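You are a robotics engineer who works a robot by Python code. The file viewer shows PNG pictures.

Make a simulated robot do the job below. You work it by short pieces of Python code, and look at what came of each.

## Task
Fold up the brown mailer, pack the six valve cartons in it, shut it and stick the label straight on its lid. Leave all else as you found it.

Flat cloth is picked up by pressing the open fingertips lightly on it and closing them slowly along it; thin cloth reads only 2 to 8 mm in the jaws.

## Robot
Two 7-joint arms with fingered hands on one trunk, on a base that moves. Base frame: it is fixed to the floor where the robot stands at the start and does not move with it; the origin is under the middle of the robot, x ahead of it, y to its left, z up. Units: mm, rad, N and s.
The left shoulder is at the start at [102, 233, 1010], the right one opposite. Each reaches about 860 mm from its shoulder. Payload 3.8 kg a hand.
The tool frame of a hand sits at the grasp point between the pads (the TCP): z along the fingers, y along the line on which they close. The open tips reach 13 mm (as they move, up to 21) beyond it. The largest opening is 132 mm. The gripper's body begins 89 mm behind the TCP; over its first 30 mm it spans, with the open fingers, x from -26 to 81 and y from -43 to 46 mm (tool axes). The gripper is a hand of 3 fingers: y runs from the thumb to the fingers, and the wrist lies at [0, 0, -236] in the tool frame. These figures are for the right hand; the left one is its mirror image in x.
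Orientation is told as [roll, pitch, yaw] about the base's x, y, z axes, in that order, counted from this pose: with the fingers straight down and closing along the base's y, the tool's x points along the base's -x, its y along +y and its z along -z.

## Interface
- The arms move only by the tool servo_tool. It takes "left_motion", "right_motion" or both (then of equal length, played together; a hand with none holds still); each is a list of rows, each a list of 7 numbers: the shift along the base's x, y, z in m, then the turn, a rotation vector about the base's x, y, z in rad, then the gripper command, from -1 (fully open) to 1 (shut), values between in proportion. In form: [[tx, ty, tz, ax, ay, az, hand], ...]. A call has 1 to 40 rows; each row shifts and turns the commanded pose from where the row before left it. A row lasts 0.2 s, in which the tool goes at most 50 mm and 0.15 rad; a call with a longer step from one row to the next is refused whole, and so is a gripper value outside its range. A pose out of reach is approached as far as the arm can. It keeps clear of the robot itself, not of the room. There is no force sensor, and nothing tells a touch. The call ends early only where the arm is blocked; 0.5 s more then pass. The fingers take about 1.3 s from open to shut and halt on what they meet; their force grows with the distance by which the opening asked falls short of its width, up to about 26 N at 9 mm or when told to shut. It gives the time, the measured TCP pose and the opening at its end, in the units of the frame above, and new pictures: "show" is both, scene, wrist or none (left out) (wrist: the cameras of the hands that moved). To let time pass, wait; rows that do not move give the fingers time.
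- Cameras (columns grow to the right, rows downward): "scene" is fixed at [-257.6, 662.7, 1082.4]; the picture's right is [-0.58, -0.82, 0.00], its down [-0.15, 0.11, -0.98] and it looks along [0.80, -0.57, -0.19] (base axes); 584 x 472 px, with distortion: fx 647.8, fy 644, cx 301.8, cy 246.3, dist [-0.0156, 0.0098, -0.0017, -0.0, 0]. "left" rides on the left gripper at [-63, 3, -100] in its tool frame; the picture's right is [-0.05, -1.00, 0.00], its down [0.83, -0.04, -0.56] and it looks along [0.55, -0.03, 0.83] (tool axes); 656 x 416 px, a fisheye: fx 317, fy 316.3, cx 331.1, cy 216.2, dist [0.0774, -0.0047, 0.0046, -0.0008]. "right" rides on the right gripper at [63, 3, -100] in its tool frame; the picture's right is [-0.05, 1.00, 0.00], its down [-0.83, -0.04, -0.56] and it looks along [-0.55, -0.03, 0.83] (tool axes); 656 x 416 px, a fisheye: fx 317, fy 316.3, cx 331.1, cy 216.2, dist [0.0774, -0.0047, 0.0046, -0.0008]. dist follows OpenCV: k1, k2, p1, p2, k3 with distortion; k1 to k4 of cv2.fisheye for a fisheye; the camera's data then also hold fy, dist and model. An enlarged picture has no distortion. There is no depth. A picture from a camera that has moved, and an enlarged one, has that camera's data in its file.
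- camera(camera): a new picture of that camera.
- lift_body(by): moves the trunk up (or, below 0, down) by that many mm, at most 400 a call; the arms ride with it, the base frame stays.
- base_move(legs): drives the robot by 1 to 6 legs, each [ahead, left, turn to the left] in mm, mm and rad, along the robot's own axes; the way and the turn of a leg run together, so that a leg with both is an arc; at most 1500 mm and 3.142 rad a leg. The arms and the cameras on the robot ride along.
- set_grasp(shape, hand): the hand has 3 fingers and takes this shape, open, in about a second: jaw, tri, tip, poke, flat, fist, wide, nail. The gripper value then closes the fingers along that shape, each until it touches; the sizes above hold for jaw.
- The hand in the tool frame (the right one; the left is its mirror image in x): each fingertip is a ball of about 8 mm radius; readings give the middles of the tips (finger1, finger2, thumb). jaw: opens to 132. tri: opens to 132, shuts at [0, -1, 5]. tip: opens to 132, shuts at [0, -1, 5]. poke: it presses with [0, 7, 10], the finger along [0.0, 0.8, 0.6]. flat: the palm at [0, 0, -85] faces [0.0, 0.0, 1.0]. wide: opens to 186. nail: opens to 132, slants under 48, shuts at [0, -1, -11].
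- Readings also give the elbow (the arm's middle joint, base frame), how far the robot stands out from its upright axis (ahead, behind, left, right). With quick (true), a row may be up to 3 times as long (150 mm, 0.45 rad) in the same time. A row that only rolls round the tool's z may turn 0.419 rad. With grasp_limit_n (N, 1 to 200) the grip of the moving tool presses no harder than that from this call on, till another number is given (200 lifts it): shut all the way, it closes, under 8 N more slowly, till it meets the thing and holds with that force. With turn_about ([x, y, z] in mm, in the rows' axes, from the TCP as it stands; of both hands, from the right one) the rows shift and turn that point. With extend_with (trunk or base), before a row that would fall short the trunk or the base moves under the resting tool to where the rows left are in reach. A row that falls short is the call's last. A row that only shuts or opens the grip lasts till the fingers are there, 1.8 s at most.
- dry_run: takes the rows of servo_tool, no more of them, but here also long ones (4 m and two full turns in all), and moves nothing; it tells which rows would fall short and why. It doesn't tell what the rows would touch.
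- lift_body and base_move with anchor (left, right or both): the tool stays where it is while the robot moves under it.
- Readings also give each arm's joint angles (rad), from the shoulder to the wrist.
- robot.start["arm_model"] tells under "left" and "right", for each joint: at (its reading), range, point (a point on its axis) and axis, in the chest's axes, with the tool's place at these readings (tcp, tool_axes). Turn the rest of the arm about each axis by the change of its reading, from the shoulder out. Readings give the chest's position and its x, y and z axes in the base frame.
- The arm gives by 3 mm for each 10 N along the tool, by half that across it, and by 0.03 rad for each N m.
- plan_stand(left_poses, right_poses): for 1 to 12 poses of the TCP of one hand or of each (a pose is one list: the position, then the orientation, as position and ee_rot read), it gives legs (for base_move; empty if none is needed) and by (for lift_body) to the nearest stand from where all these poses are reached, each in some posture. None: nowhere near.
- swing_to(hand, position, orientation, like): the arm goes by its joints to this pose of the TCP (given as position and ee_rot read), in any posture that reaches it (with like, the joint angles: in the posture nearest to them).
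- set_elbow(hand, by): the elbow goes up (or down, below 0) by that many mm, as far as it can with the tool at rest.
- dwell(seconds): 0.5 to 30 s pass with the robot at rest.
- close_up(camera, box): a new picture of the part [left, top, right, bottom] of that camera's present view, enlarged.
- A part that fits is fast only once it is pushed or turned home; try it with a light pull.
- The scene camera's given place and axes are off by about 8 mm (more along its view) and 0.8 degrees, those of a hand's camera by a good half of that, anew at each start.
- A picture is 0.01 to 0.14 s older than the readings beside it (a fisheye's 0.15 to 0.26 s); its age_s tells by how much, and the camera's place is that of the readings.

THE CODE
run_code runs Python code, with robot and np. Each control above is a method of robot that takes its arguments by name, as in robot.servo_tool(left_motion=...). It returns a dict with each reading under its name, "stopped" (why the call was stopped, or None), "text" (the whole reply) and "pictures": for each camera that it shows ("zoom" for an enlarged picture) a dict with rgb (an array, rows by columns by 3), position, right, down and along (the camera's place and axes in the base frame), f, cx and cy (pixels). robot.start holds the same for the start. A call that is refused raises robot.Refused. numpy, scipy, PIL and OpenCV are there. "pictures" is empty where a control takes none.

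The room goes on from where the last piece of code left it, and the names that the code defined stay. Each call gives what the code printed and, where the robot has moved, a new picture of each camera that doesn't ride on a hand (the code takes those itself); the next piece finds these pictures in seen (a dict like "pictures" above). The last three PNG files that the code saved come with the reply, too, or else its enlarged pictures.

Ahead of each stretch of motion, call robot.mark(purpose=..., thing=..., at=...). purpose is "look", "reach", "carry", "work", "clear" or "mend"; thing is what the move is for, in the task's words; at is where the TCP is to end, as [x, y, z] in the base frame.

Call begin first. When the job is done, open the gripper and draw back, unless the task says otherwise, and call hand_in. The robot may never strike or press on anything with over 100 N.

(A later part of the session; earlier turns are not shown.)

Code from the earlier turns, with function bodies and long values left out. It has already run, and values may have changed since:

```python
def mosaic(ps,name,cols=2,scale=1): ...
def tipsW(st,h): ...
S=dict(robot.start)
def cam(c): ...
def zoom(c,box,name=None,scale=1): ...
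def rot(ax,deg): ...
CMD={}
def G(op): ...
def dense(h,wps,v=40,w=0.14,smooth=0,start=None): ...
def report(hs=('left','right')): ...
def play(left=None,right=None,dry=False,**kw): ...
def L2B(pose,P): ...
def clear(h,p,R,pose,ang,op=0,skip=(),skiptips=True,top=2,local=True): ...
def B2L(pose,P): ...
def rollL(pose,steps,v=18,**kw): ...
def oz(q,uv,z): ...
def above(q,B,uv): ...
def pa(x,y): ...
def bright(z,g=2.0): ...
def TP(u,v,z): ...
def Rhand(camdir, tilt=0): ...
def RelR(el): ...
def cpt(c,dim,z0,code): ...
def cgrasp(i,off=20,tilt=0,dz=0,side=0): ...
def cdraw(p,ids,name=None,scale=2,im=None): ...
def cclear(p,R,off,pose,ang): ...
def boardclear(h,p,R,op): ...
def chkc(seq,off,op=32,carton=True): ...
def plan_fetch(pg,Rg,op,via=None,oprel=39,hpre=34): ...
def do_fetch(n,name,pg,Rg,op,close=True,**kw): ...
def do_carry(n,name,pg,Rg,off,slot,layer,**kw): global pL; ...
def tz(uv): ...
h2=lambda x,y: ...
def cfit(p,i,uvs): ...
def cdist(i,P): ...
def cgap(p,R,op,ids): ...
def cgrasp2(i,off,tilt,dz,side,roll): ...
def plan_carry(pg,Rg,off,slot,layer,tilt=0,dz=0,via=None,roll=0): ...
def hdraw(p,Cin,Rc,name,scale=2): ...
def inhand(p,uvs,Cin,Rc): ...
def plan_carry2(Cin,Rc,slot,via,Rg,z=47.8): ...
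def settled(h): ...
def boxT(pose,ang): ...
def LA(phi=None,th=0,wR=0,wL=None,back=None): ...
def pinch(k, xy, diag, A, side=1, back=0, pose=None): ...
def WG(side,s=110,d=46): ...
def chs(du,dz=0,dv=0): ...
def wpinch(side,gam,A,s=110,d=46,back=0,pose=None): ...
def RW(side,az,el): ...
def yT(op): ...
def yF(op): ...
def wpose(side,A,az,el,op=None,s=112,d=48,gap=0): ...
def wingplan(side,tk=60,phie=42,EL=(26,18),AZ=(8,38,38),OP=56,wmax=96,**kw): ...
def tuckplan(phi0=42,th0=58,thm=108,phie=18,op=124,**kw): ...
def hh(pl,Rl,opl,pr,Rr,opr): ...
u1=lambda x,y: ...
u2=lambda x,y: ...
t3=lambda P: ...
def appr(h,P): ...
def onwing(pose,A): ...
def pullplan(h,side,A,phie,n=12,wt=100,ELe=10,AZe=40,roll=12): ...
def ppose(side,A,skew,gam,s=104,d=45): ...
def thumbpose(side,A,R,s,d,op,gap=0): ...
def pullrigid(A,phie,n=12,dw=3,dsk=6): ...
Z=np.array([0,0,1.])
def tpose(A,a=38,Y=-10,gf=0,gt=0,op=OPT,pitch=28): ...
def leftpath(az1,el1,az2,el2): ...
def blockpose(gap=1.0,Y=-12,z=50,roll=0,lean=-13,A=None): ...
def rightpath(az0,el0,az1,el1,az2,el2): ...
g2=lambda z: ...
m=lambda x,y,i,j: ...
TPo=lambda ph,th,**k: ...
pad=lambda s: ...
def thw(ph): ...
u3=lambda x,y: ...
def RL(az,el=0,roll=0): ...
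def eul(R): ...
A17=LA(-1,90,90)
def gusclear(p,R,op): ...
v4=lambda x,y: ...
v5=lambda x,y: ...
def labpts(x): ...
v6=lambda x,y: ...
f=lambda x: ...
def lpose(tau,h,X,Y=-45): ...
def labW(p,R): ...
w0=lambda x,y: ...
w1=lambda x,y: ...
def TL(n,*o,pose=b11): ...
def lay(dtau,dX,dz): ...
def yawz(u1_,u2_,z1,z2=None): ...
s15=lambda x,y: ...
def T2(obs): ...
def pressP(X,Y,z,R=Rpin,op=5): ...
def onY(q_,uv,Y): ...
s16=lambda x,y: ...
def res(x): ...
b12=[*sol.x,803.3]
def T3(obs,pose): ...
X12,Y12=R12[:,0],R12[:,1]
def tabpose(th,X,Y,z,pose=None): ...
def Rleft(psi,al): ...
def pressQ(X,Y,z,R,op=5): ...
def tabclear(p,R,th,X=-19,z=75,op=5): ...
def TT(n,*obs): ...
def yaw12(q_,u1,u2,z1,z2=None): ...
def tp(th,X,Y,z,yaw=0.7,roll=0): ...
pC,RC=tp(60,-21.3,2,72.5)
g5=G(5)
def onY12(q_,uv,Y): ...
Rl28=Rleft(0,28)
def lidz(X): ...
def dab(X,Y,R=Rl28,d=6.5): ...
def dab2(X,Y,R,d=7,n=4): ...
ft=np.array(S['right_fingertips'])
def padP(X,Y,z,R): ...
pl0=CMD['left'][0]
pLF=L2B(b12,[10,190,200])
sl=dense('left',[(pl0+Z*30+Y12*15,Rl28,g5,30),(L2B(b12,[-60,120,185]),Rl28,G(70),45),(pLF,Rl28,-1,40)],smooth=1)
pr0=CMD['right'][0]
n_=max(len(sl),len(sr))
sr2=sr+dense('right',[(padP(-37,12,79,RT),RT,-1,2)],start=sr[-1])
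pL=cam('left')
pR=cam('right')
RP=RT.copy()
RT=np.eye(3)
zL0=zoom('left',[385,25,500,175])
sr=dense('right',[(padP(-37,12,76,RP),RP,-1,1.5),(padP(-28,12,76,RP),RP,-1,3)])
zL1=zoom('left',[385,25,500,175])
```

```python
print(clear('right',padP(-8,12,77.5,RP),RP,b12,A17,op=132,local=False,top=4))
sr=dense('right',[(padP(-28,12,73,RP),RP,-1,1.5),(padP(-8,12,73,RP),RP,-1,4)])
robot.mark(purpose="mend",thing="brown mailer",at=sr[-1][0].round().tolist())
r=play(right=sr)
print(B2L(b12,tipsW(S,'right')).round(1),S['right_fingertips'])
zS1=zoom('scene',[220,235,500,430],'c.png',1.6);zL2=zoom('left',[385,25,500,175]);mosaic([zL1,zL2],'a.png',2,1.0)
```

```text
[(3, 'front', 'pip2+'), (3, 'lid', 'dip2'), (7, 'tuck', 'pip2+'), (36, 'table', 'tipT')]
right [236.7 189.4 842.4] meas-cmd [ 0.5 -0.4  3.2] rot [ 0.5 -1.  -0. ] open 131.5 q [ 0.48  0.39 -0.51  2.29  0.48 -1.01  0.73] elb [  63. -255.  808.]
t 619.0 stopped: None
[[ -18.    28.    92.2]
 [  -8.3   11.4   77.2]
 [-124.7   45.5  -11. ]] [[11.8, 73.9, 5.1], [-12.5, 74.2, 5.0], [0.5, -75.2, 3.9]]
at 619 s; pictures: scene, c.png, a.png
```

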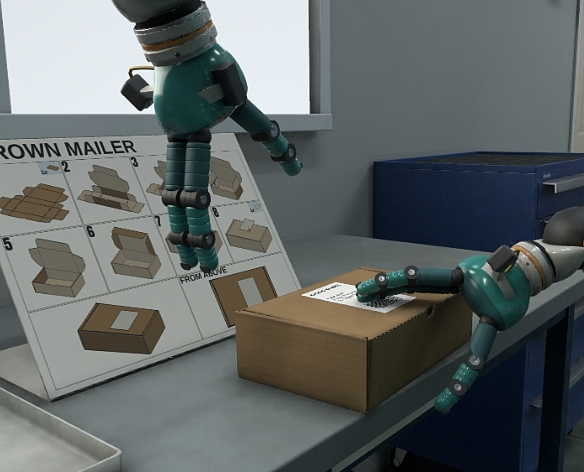

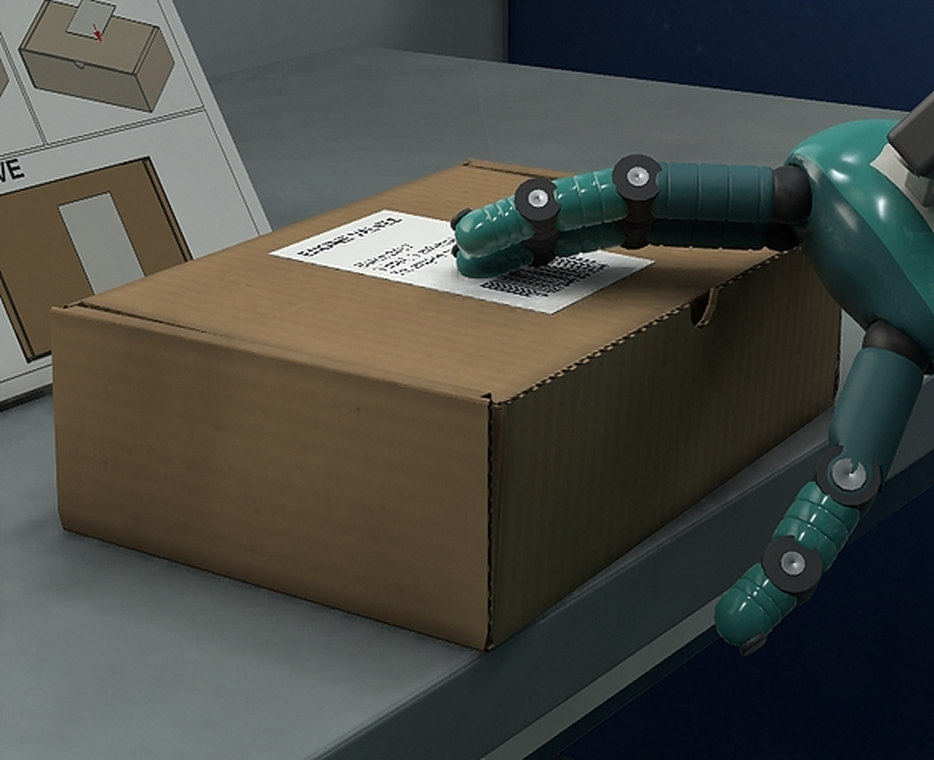

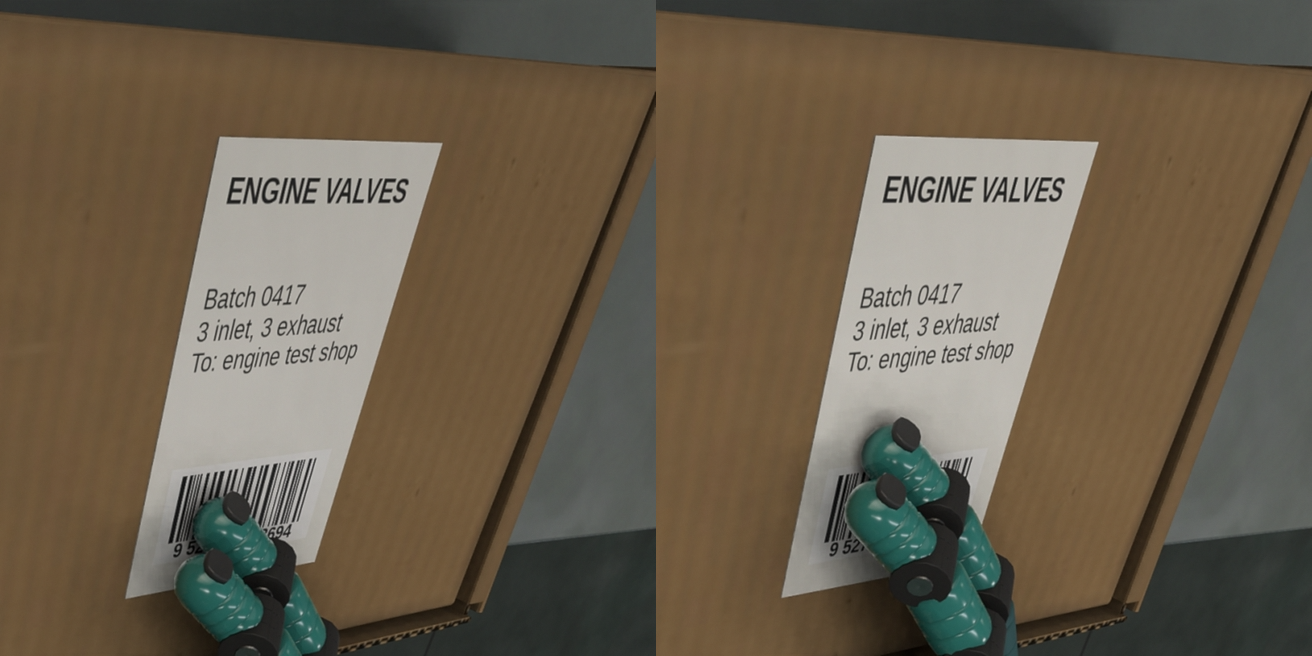

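```python
def thP(X,Y,z,R=RP): return L2B(b12,[X,Y,z])-R@ft[2]
sp=dense('right',[(padP(-8,12,86,RP),RP,-1,7),(thP(-114,30,35),RP,-1,22),(thP(-97,26,42),RP,-1,12),(thP(-71,26,42),RP,-1,6)],smooth=1)
print(len(sp),[clear('right',s[0],s[1],b12,A17,op=132,local=False,skiptips=False,top=1)[0] for s in sp]);print(clear('right',thP(-92,26,42),RP,b12,A17,op=132,local=False,top=3))
pRF=np.array([325,20,1020.])
so=dense('right',[(thP(-92,20,52),RP,-1,18),(thP(-108,-30,120),RP,-1,35),(pRF,RP,-1,40)],start=sp[-1],smooth=1)
b13=[*L2B(b12,[20,0,0])[:2],b12[2]-4,803.3]
print(len(so),[clear('right',s[0],s[1],b13,A17,op=132,local=False,skiptips=False,top=1)[0][0] for s in so],min(hh(CMD['left'][0],Rl28,132,s[0],s[1],132) for s in sp+so),min(boardclear('right',s[0],s[1],132)[0] for s in sp+so))
play(right=sp+so,dry=True)
```

```text
11 [(-2, 'lid', 'tip2'), (8, 'lid', 'tip2'), (22, 'lid', 'tip2'), (20, 'front', 'tipT'), (12, 'front', 'tipT'), (5, 'front', 'tipT'), (-1, 'front', 'tipT'), (-7, 'front', 'tipT'), (-8, 'front', 'tipT+'), (-9, 'front', 'dipT'), (-10, 'front', 'dipT+')]
[(7, 'front', 'dipT'), (18, 'tuck', 'dipT'), (22, 'lid', 'dipT+')]
9 [10, 18, 24, 34, 49, 59, 67, 76, 88] 128 167
20 rows; dry: every row is in reach
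right fingertips at the last pose, as now bent (base frame): [[376.0, 35.0, 1071.0], [390.0, 23.0, 1056.0], [269.0, 16.0, 970.0]]
at 619 s; pictures: scene
```

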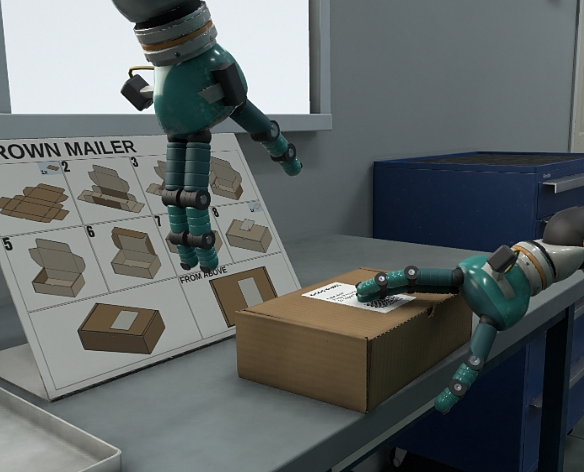

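```python
robot.mark(purpose="mend",thing="brown mailer",at=sp[-1][0].round().tolist())
r=play(right=sp)
z1=zoom('scene',[200,225,500,430],'a.png',1.4)
if not r['stopped']:
    robot.mark(purpose="clear",thing="brown mailer",at=pRF.tolist())
    r=play(right=so)
zS1=zoom('scene',[200,225,500,430],'c.png',1.6);pL=cam('left');pR=cam('right');mosaic([pL,pR],'b.png',1,1.3)
```

```text
right [293.  188.4 893.5] meas-cmd [-1.7 -0.4 -1. ] rot [0. 0. 0.] open 130.9 q [ 0.68  0.44 -0.37  2.23  0.68 -1.13  0.76] elb [ 130. -242.  835.]
t 621.6 stopped: None
right [ 324.8   18.6 1019.7] meas-cmd [-0.2 -1.4 -0.3] rot [ 0.  -0.  -0.2] open 131.8 q [ 0.64  0.79  0.25  2.38  1.36 -1.35  0.72] elb [ 154. -348.  900.]
t 623.9 stopped: None
at 624 s; pictures: scene, a.png, c.png, b.png
```

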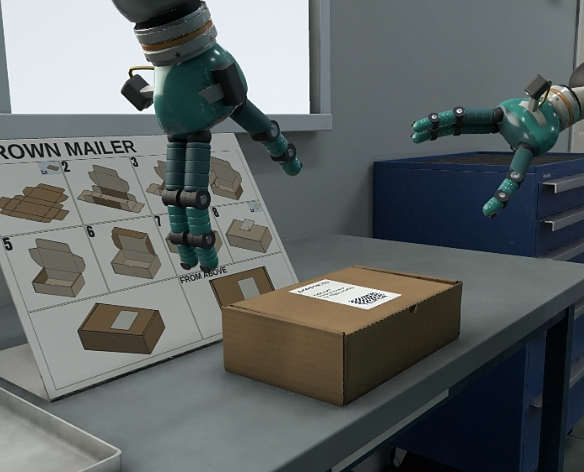

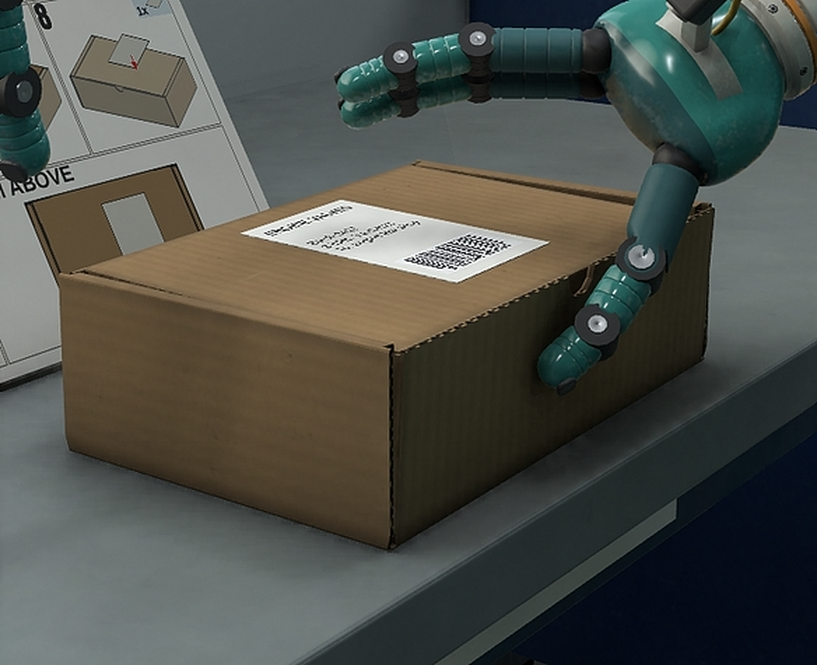

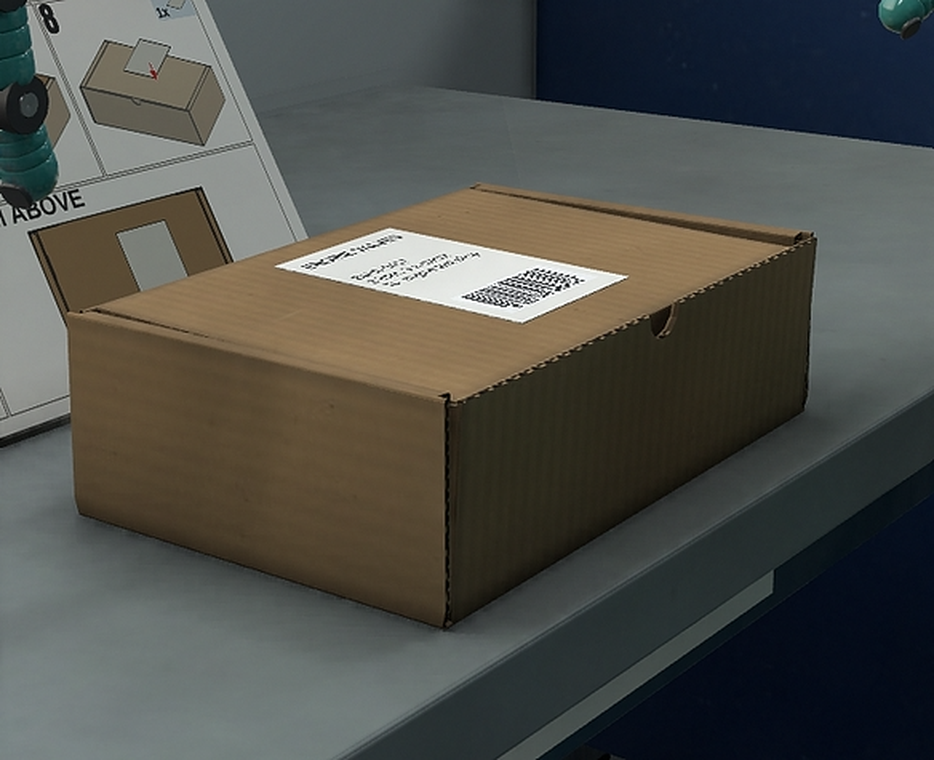

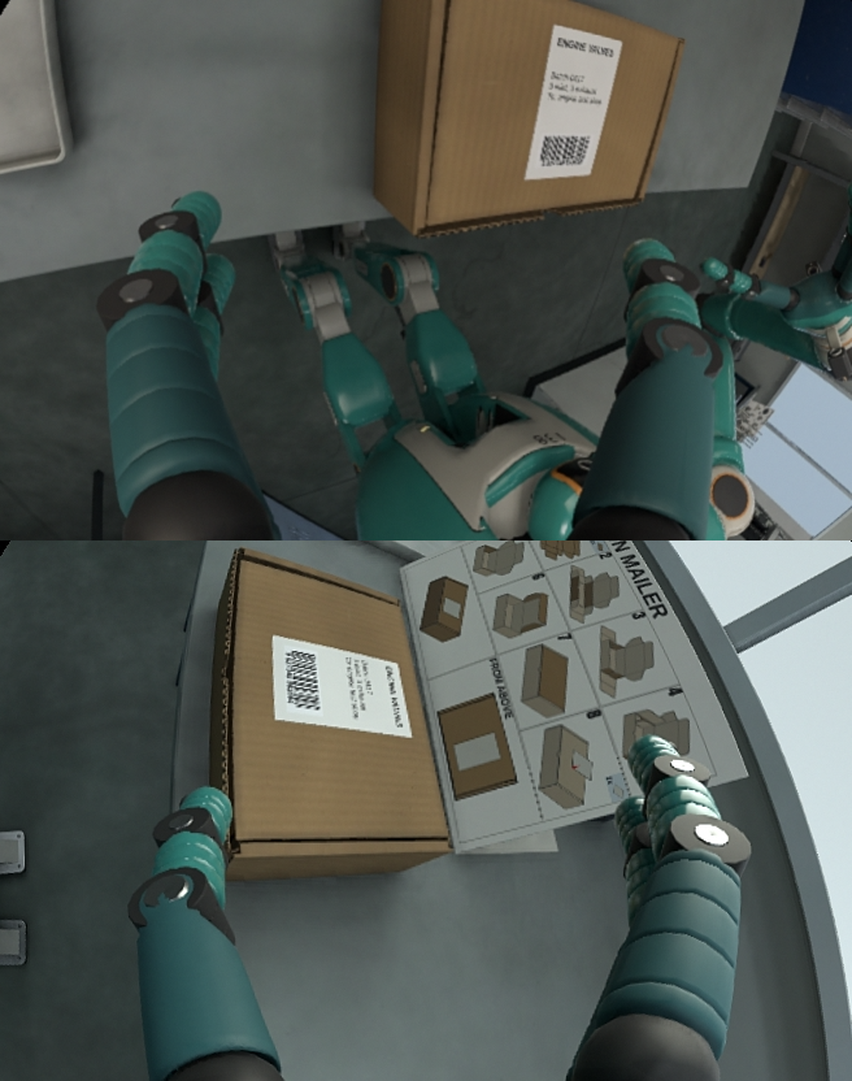

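```python
pS=cam('scene');mosaic([robot.start['pictures']['scene'],pS],'a.png',2,1.0)
zd=zoom('right',[160,0,410,260],'b.png',1.4);e1=zoom('scene',[283,276,410,320],'c.png',1.6)
```

```text
at 624 s; pictures: a.png, b.png, c.png
```

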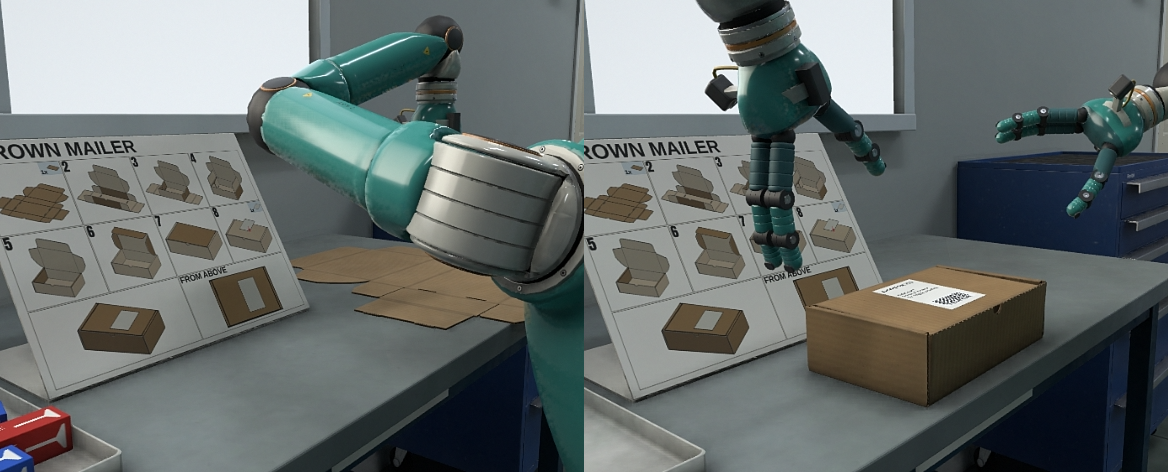

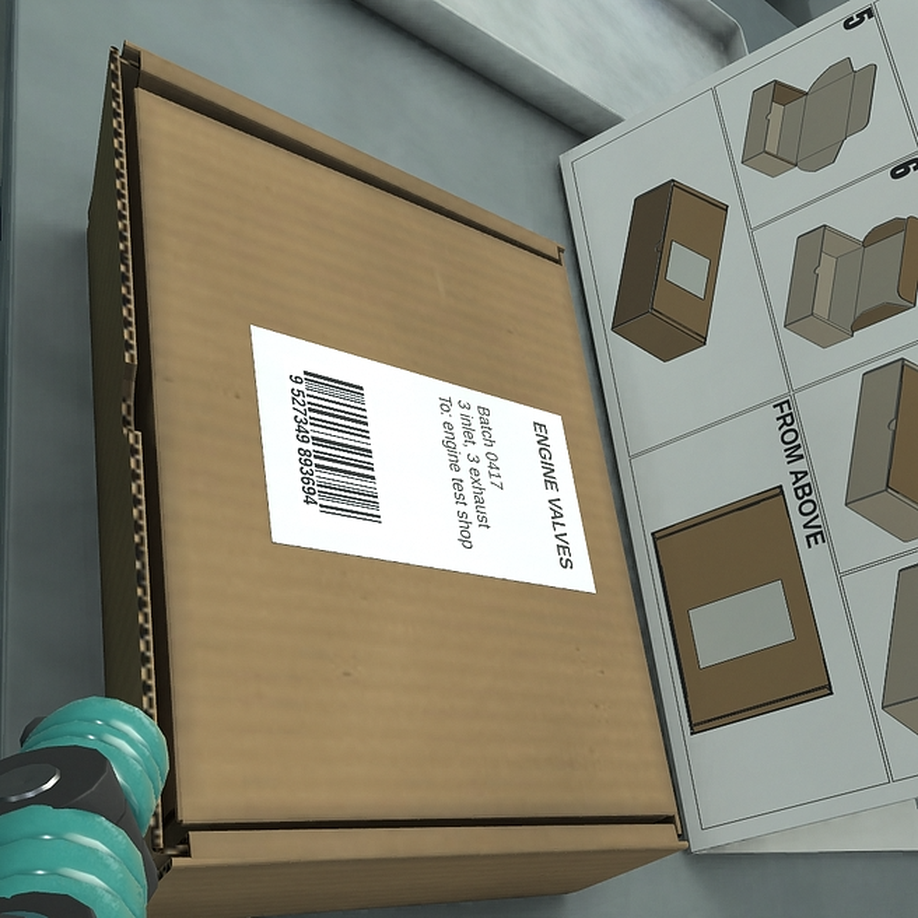

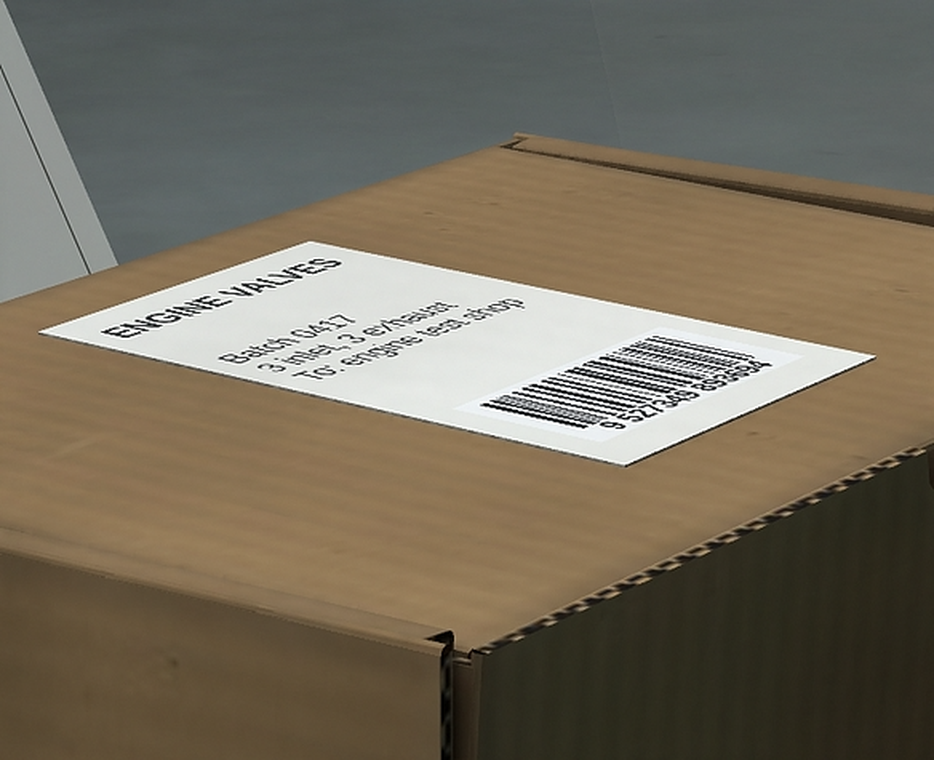

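Request:
hand_in()

```text
Handed in.
```

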